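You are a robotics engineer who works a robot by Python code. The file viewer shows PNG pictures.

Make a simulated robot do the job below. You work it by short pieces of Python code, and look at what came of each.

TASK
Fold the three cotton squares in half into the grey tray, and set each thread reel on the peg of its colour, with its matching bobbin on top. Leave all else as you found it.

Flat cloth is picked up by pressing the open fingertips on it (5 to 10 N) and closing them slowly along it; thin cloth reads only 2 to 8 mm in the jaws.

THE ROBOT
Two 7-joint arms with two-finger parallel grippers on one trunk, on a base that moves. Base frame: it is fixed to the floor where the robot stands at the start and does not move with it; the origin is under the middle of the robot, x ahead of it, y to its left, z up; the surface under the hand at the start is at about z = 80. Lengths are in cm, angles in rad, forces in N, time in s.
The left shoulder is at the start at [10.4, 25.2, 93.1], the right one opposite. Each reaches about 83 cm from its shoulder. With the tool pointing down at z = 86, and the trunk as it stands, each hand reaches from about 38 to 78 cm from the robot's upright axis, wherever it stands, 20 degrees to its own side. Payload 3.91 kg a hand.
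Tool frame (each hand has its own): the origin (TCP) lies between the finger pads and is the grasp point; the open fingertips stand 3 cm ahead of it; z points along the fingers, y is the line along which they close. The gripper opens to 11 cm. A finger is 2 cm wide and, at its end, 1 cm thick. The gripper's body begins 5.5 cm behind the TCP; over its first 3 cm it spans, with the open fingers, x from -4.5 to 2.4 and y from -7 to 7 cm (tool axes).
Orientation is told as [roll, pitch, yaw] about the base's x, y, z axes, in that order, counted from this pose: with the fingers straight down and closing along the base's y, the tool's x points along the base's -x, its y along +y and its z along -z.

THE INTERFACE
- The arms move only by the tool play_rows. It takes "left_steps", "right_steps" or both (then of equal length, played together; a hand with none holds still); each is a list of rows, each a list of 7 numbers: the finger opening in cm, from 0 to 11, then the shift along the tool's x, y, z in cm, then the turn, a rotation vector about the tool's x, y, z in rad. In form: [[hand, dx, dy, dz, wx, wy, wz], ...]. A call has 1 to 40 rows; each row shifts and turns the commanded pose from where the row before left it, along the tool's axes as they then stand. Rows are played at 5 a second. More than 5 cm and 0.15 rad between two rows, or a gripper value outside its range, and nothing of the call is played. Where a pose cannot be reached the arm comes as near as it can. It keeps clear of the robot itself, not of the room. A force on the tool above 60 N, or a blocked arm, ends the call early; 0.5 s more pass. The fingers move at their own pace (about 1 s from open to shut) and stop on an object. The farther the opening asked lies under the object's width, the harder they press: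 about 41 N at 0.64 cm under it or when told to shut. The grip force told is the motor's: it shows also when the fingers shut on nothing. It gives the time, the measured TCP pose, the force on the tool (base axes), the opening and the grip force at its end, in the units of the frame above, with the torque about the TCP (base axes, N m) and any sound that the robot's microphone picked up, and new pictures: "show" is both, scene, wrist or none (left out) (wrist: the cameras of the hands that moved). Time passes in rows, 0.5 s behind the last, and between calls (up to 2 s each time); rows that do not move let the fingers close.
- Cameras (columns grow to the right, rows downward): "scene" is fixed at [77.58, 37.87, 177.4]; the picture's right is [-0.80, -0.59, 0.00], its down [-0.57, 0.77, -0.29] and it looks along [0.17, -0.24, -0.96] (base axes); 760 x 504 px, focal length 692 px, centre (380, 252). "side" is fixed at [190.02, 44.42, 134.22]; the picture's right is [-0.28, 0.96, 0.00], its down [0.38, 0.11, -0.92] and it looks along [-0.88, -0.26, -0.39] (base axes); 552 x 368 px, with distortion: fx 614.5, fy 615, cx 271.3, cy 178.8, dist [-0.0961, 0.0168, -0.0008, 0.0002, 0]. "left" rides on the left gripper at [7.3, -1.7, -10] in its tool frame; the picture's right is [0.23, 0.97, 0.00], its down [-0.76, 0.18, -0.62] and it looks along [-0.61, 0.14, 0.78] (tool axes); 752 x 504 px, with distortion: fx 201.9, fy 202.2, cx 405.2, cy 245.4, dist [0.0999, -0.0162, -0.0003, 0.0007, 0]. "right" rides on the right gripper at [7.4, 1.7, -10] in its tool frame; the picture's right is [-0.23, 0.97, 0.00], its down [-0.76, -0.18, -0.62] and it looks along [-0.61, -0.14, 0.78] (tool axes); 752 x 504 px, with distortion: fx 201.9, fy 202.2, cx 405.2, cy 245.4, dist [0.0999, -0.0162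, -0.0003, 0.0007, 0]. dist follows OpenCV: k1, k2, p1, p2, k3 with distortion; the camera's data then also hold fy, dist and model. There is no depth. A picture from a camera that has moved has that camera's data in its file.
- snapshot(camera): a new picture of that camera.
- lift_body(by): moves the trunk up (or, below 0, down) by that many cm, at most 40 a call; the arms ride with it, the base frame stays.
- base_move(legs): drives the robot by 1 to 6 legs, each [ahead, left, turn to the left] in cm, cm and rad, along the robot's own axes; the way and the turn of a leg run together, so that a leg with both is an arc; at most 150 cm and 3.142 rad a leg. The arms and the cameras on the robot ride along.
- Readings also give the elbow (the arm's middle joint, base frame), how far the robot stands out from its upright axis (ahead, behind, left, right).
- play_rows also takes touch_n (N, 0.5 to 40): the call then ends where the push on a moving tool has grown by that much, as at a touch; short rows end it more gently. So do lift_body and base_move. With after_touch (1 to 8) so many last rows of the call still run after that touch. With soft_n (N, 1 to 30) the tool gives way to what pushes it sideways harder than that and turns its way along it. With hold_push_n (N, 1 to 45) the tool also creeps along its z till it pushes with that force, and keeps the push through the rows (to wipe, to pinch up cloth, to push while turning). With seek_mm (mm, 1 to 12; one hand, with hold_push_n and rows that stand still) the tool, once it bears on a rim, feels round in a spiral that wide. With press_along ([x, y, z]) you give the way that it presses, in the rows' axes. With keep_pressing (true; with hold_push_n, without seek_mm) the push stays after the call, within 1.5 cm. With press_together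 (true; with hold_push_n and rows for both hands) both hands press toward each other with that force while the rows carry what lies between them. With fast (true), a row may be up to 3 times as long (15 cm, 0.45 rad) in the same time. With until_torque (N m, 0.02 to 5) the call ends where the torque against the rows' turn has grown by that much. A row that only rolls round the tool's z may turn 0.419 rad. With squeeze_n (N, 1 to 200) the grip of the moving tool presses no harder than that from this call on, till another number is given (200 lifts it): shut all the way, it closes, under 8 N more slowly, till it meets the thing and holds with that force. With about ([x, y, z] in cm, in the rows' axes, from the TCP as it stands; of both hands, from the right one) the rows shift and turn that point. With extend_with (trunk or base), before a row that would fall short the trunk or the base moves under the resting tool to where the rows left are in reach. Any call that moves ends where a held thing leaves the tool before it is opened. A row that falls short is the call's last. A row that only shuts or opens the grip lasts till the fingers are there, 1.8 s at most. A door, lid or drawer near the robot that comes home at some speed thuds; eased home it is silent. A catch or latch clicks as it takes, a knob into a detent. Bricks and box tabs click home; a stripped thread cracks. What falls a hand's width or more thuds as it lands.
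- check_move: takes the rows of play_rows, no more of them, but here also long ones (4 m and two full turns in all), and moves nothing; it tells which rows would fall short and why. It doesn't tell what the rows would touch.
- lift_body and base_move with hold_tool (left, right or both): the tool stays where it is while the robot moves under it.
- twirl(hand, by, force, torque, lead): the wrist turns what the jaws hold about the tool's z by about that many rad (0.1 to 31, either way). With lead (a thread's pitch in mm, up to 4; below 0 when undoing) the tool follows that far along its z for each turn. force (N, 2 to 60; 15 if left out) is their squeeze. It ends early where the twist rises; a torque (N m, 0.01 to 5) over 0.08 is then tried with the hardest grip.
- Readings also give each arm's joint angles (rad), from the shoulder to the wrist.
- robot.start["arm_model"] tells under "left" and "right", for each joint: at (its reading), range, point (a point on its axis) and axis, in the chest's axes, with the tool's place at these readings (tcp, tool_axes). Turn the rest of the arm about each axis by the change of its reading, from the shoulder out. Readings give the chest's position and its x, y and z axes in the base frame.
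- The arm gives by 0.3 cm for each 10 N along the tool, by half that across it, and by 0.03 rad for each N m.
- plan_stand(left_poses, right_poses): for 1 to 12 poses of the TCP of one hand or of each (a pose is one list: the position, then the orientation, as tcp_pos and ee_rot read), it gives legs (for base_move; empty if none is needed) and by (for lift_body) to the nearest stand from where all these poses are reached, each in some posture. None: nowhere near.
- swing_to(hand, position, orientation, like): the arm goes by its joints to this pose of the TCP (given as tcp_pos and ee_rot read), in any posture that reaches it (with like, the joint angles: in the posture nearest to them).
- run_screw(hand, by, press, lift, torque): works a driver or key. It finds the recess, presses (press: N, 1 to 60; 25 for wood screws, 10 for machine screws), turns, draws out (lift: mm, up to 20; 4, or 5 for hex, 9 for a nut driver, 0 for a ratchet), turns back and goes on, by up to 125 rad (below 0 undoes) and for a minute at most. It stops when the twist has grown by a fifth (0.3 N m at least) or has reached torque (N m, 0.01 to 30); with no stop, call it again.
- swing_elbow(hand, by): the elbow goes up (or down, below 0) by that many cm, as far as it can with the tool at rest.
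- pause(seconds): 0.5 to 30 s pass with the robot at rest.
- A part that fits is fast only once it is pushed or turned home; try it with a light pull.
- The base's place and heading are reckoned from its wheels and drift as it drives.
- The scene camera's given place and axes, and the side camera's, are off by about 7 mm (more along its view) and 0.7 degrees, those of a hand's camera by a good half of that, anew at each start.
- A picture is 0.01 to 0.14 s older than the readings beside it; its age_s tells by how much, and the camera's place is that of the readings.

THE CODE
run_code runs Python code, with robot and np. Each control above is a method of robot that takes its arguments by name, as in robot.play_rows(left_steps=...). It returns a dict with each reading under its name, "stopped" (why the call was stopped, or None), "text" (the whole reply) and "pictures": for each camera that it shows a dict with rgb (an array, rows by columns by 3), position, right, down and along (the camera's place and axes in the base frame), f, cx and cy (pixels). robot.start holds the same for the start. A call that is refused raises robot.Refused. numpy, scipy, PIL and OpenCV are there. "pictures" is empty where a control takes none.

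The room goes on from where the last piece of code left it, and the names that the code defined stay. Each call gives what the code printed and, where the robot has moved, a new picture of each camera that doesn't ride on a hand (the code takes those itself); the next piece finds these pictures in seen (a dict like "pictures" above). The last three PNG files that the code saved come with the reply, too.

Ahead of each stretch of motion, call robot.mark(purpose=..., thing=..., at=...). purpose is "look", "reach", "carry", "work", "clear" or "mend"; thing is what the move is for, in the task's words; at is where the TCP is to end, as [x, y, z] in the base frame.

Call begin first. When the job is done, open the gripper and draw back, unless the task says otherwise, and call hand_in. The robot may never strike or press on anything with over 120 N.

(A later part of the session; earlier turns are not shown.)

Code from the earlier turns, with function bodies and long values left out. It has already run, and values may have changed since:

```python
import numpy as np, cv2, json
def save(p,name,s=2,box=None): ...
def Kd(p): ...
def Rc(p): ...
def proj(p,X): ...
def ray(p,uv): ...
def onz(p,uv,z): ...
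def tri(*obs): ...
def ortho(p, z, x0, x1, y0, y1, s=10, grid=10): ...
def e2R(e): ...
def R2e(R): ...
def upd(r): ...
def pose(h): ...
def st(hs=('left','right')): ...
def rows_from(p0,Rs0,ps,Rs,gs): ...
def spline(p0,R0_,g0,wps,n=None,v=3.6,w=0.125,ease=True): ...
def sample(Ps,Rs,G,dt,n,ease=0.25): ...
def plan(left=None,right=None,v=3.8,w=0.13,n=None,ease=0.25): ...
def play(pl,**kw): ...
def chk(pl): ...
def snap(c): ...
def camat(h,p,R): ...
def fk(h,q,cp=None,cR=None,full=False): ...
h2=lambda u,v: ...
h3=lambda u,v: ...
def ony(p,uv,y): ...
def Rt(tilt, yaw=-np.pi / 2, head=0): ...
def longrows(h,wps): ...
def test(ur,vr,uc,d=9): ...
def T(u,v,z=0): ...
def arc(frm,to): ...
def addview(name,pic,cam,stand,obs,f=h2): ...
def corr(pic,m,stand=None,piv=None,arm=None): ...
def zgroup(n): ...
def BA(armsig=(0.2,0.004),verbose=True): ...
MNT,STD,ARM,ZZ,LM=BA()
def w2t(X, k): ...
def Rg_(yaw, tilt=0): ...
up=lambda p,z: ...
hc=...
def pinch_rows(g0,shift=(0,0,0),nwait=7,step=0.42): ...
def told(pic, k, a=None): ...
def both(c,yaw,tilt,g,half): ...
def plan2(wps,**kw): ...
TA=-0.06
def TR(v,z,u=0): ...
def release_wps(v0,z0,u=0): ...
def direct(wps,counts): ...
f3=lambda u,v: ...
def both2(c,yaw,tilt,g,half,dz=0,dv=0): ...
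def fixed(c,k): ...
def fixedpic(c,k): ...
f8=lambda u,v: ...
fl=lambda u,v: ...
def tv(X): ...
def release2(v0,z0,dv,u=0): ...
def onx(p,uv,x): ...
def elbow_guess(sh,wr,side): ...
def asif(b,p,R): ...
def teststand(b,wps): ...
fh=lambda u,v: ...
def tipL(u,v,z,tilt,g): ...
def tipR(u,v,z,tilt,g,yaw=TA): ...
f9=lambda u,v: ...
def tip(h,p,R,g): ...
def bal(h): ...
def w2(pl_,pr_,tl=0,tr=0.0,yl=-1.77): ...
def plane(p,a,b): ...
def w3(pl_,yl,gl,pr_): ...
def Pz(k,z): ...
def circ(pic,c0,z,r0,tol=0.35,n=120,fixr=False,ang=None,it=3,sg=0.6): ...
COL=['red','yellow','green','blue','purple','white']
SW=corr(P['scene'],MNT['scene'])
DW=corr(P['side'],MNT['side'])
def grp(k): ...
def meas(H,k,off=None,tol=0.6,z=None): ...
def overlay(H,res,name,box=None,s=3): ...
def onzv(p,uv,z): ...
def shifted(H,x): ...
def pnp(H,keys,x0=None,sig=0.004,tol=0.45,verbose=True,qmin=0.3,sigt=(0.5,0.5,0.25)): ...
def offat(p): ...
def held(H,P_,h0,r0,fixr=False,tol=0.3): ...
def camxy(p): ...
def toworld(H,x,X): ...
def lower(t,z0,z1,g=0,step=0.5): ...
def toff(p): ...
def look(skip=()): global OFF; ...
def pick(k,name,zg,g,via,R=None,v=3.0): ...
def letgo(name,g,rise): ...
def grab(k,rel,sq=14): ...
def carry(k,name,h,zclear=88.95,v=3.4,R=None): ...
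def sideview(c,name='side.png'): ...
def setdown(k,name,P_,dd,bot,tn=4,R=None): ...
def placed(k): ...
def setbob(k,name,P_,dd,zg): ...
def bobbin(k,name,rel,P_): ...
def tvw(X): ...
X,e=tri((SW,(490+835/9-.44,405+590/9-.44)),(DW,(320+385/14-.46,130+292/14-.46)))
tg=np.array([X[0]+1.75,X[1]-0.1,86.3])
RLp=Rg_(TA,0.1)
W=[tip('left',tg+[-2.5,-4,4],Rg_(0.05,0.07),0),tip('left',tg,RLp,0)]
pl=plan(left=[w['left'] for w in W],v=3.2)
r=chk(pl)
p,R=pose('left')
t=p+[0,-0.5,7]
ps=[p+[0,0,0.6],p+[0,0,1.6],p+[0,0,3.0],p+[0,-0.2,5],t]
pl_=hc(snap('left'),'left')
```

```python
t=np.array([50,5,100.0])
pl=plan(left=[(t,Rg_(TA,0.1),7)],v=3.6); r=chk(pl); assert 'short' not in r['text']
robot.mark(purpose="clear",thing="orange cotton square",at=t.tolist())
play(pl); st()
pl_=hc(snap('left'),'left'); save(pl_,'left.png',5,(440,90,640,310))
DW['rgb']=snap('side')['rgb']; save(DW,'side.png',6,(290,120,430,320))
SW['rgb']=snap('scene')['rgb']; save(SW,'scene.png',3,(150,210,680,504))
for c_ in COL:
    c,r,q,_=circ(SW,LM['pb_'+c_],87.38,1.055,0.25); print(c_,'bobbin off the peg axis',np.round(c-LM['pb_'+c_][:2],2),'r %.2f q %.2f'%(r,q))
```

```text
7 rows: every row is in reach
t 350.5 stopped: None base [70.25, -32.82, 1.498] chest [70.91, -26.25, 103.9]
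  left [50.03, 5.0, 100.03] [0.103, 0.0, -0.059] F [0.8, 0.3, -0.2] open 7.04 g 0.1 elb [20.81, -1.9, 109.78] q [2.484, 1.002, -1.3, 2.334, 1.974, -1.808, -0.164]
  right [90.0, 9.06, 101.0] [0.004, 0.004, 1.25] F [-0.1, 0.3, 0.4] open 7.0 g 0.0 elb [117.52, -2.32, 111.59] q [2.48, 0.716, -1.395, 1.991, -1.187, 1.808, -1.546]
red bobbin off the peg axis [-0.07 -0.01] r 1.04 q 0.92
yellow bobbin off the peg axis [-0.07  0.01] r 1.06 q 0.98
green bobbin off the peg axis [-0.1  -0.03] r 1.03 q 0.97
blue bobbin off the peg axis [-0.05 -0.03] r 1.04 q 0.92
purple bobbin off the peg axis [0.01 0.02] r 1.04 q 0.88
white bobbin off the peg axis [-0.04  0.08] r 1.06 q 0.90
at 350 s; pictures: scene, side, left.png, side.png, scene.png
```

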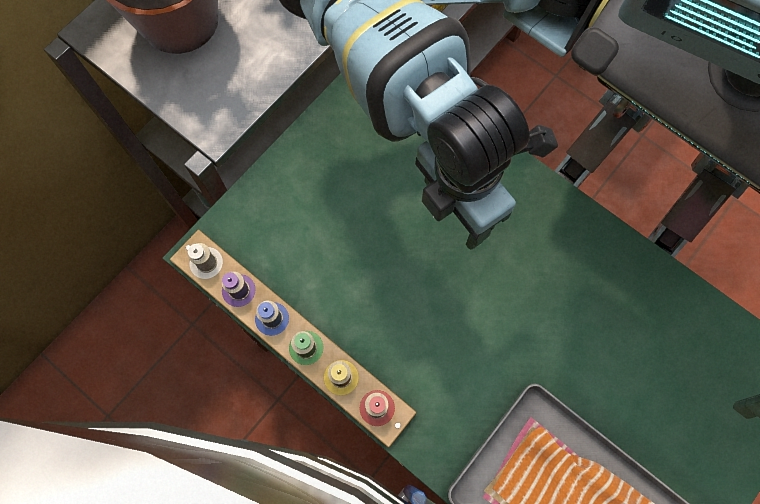

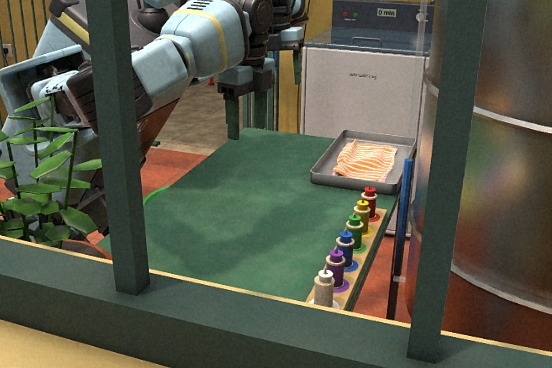

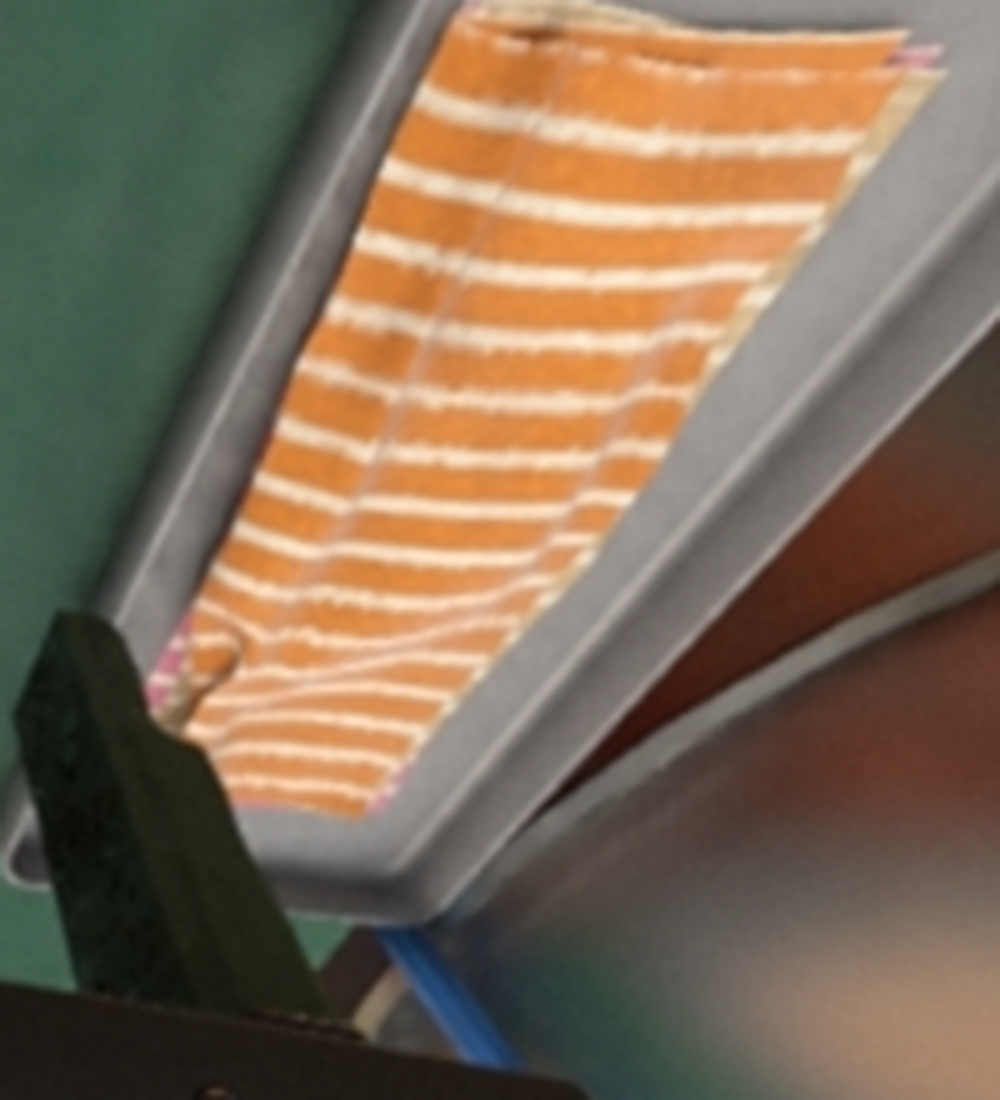

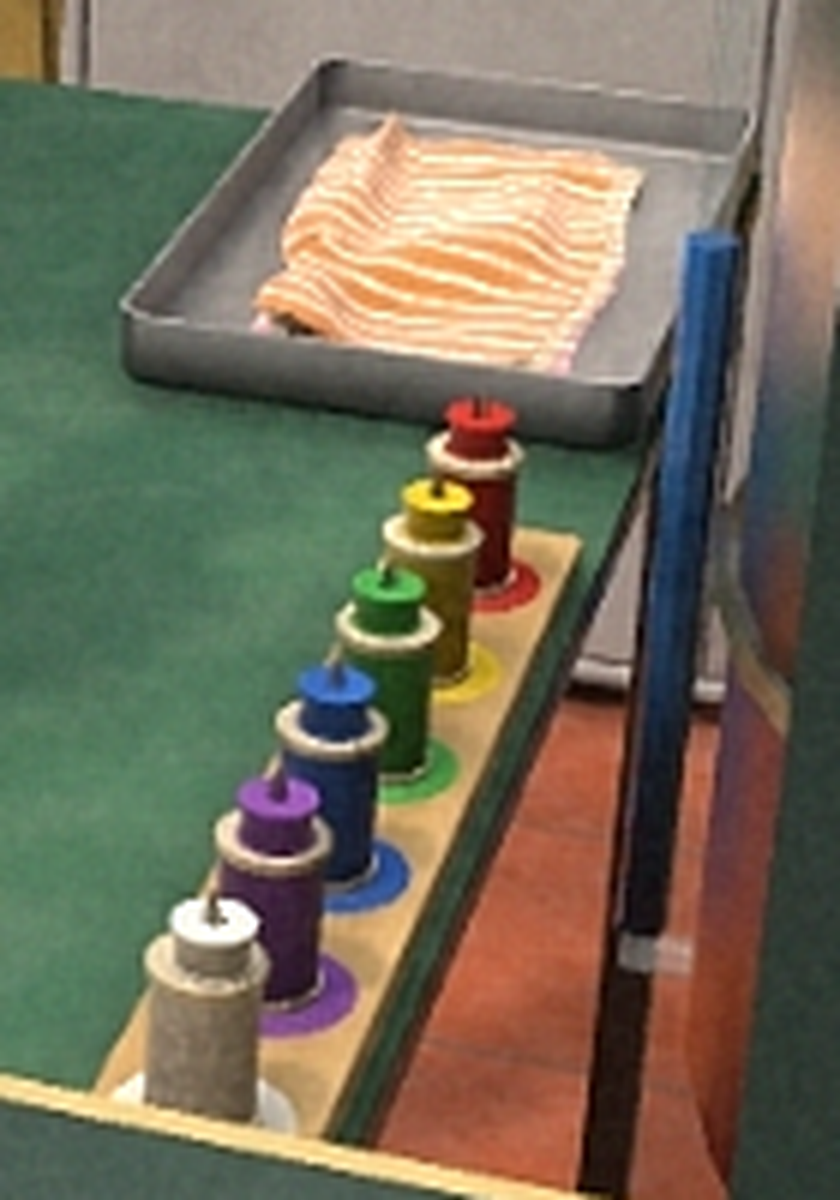

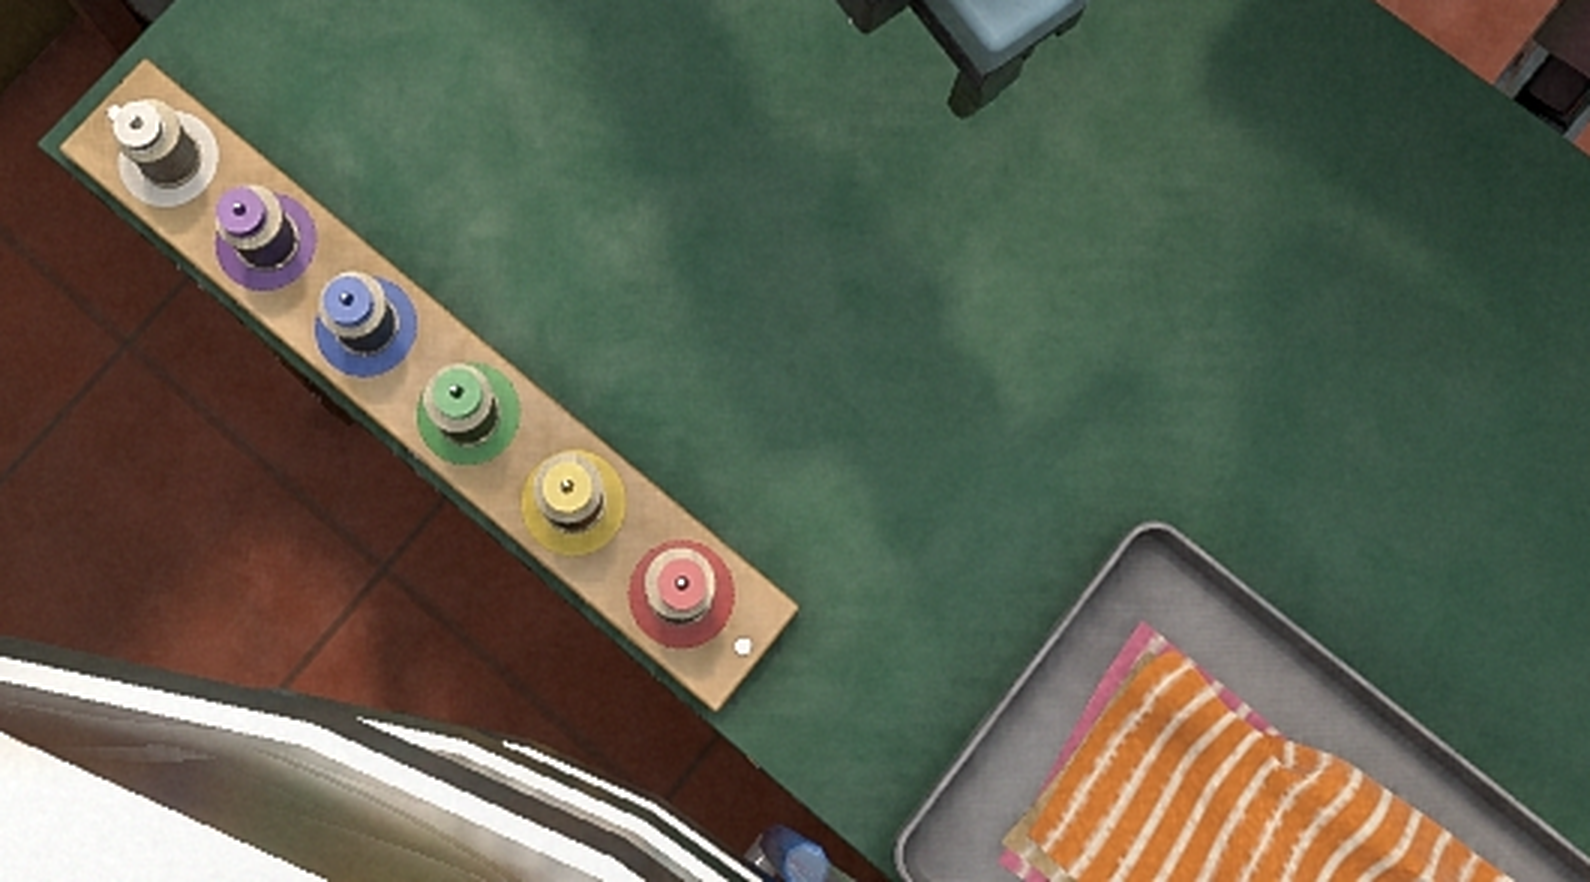

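Request:
hand_in()

```text
Handed in.
```

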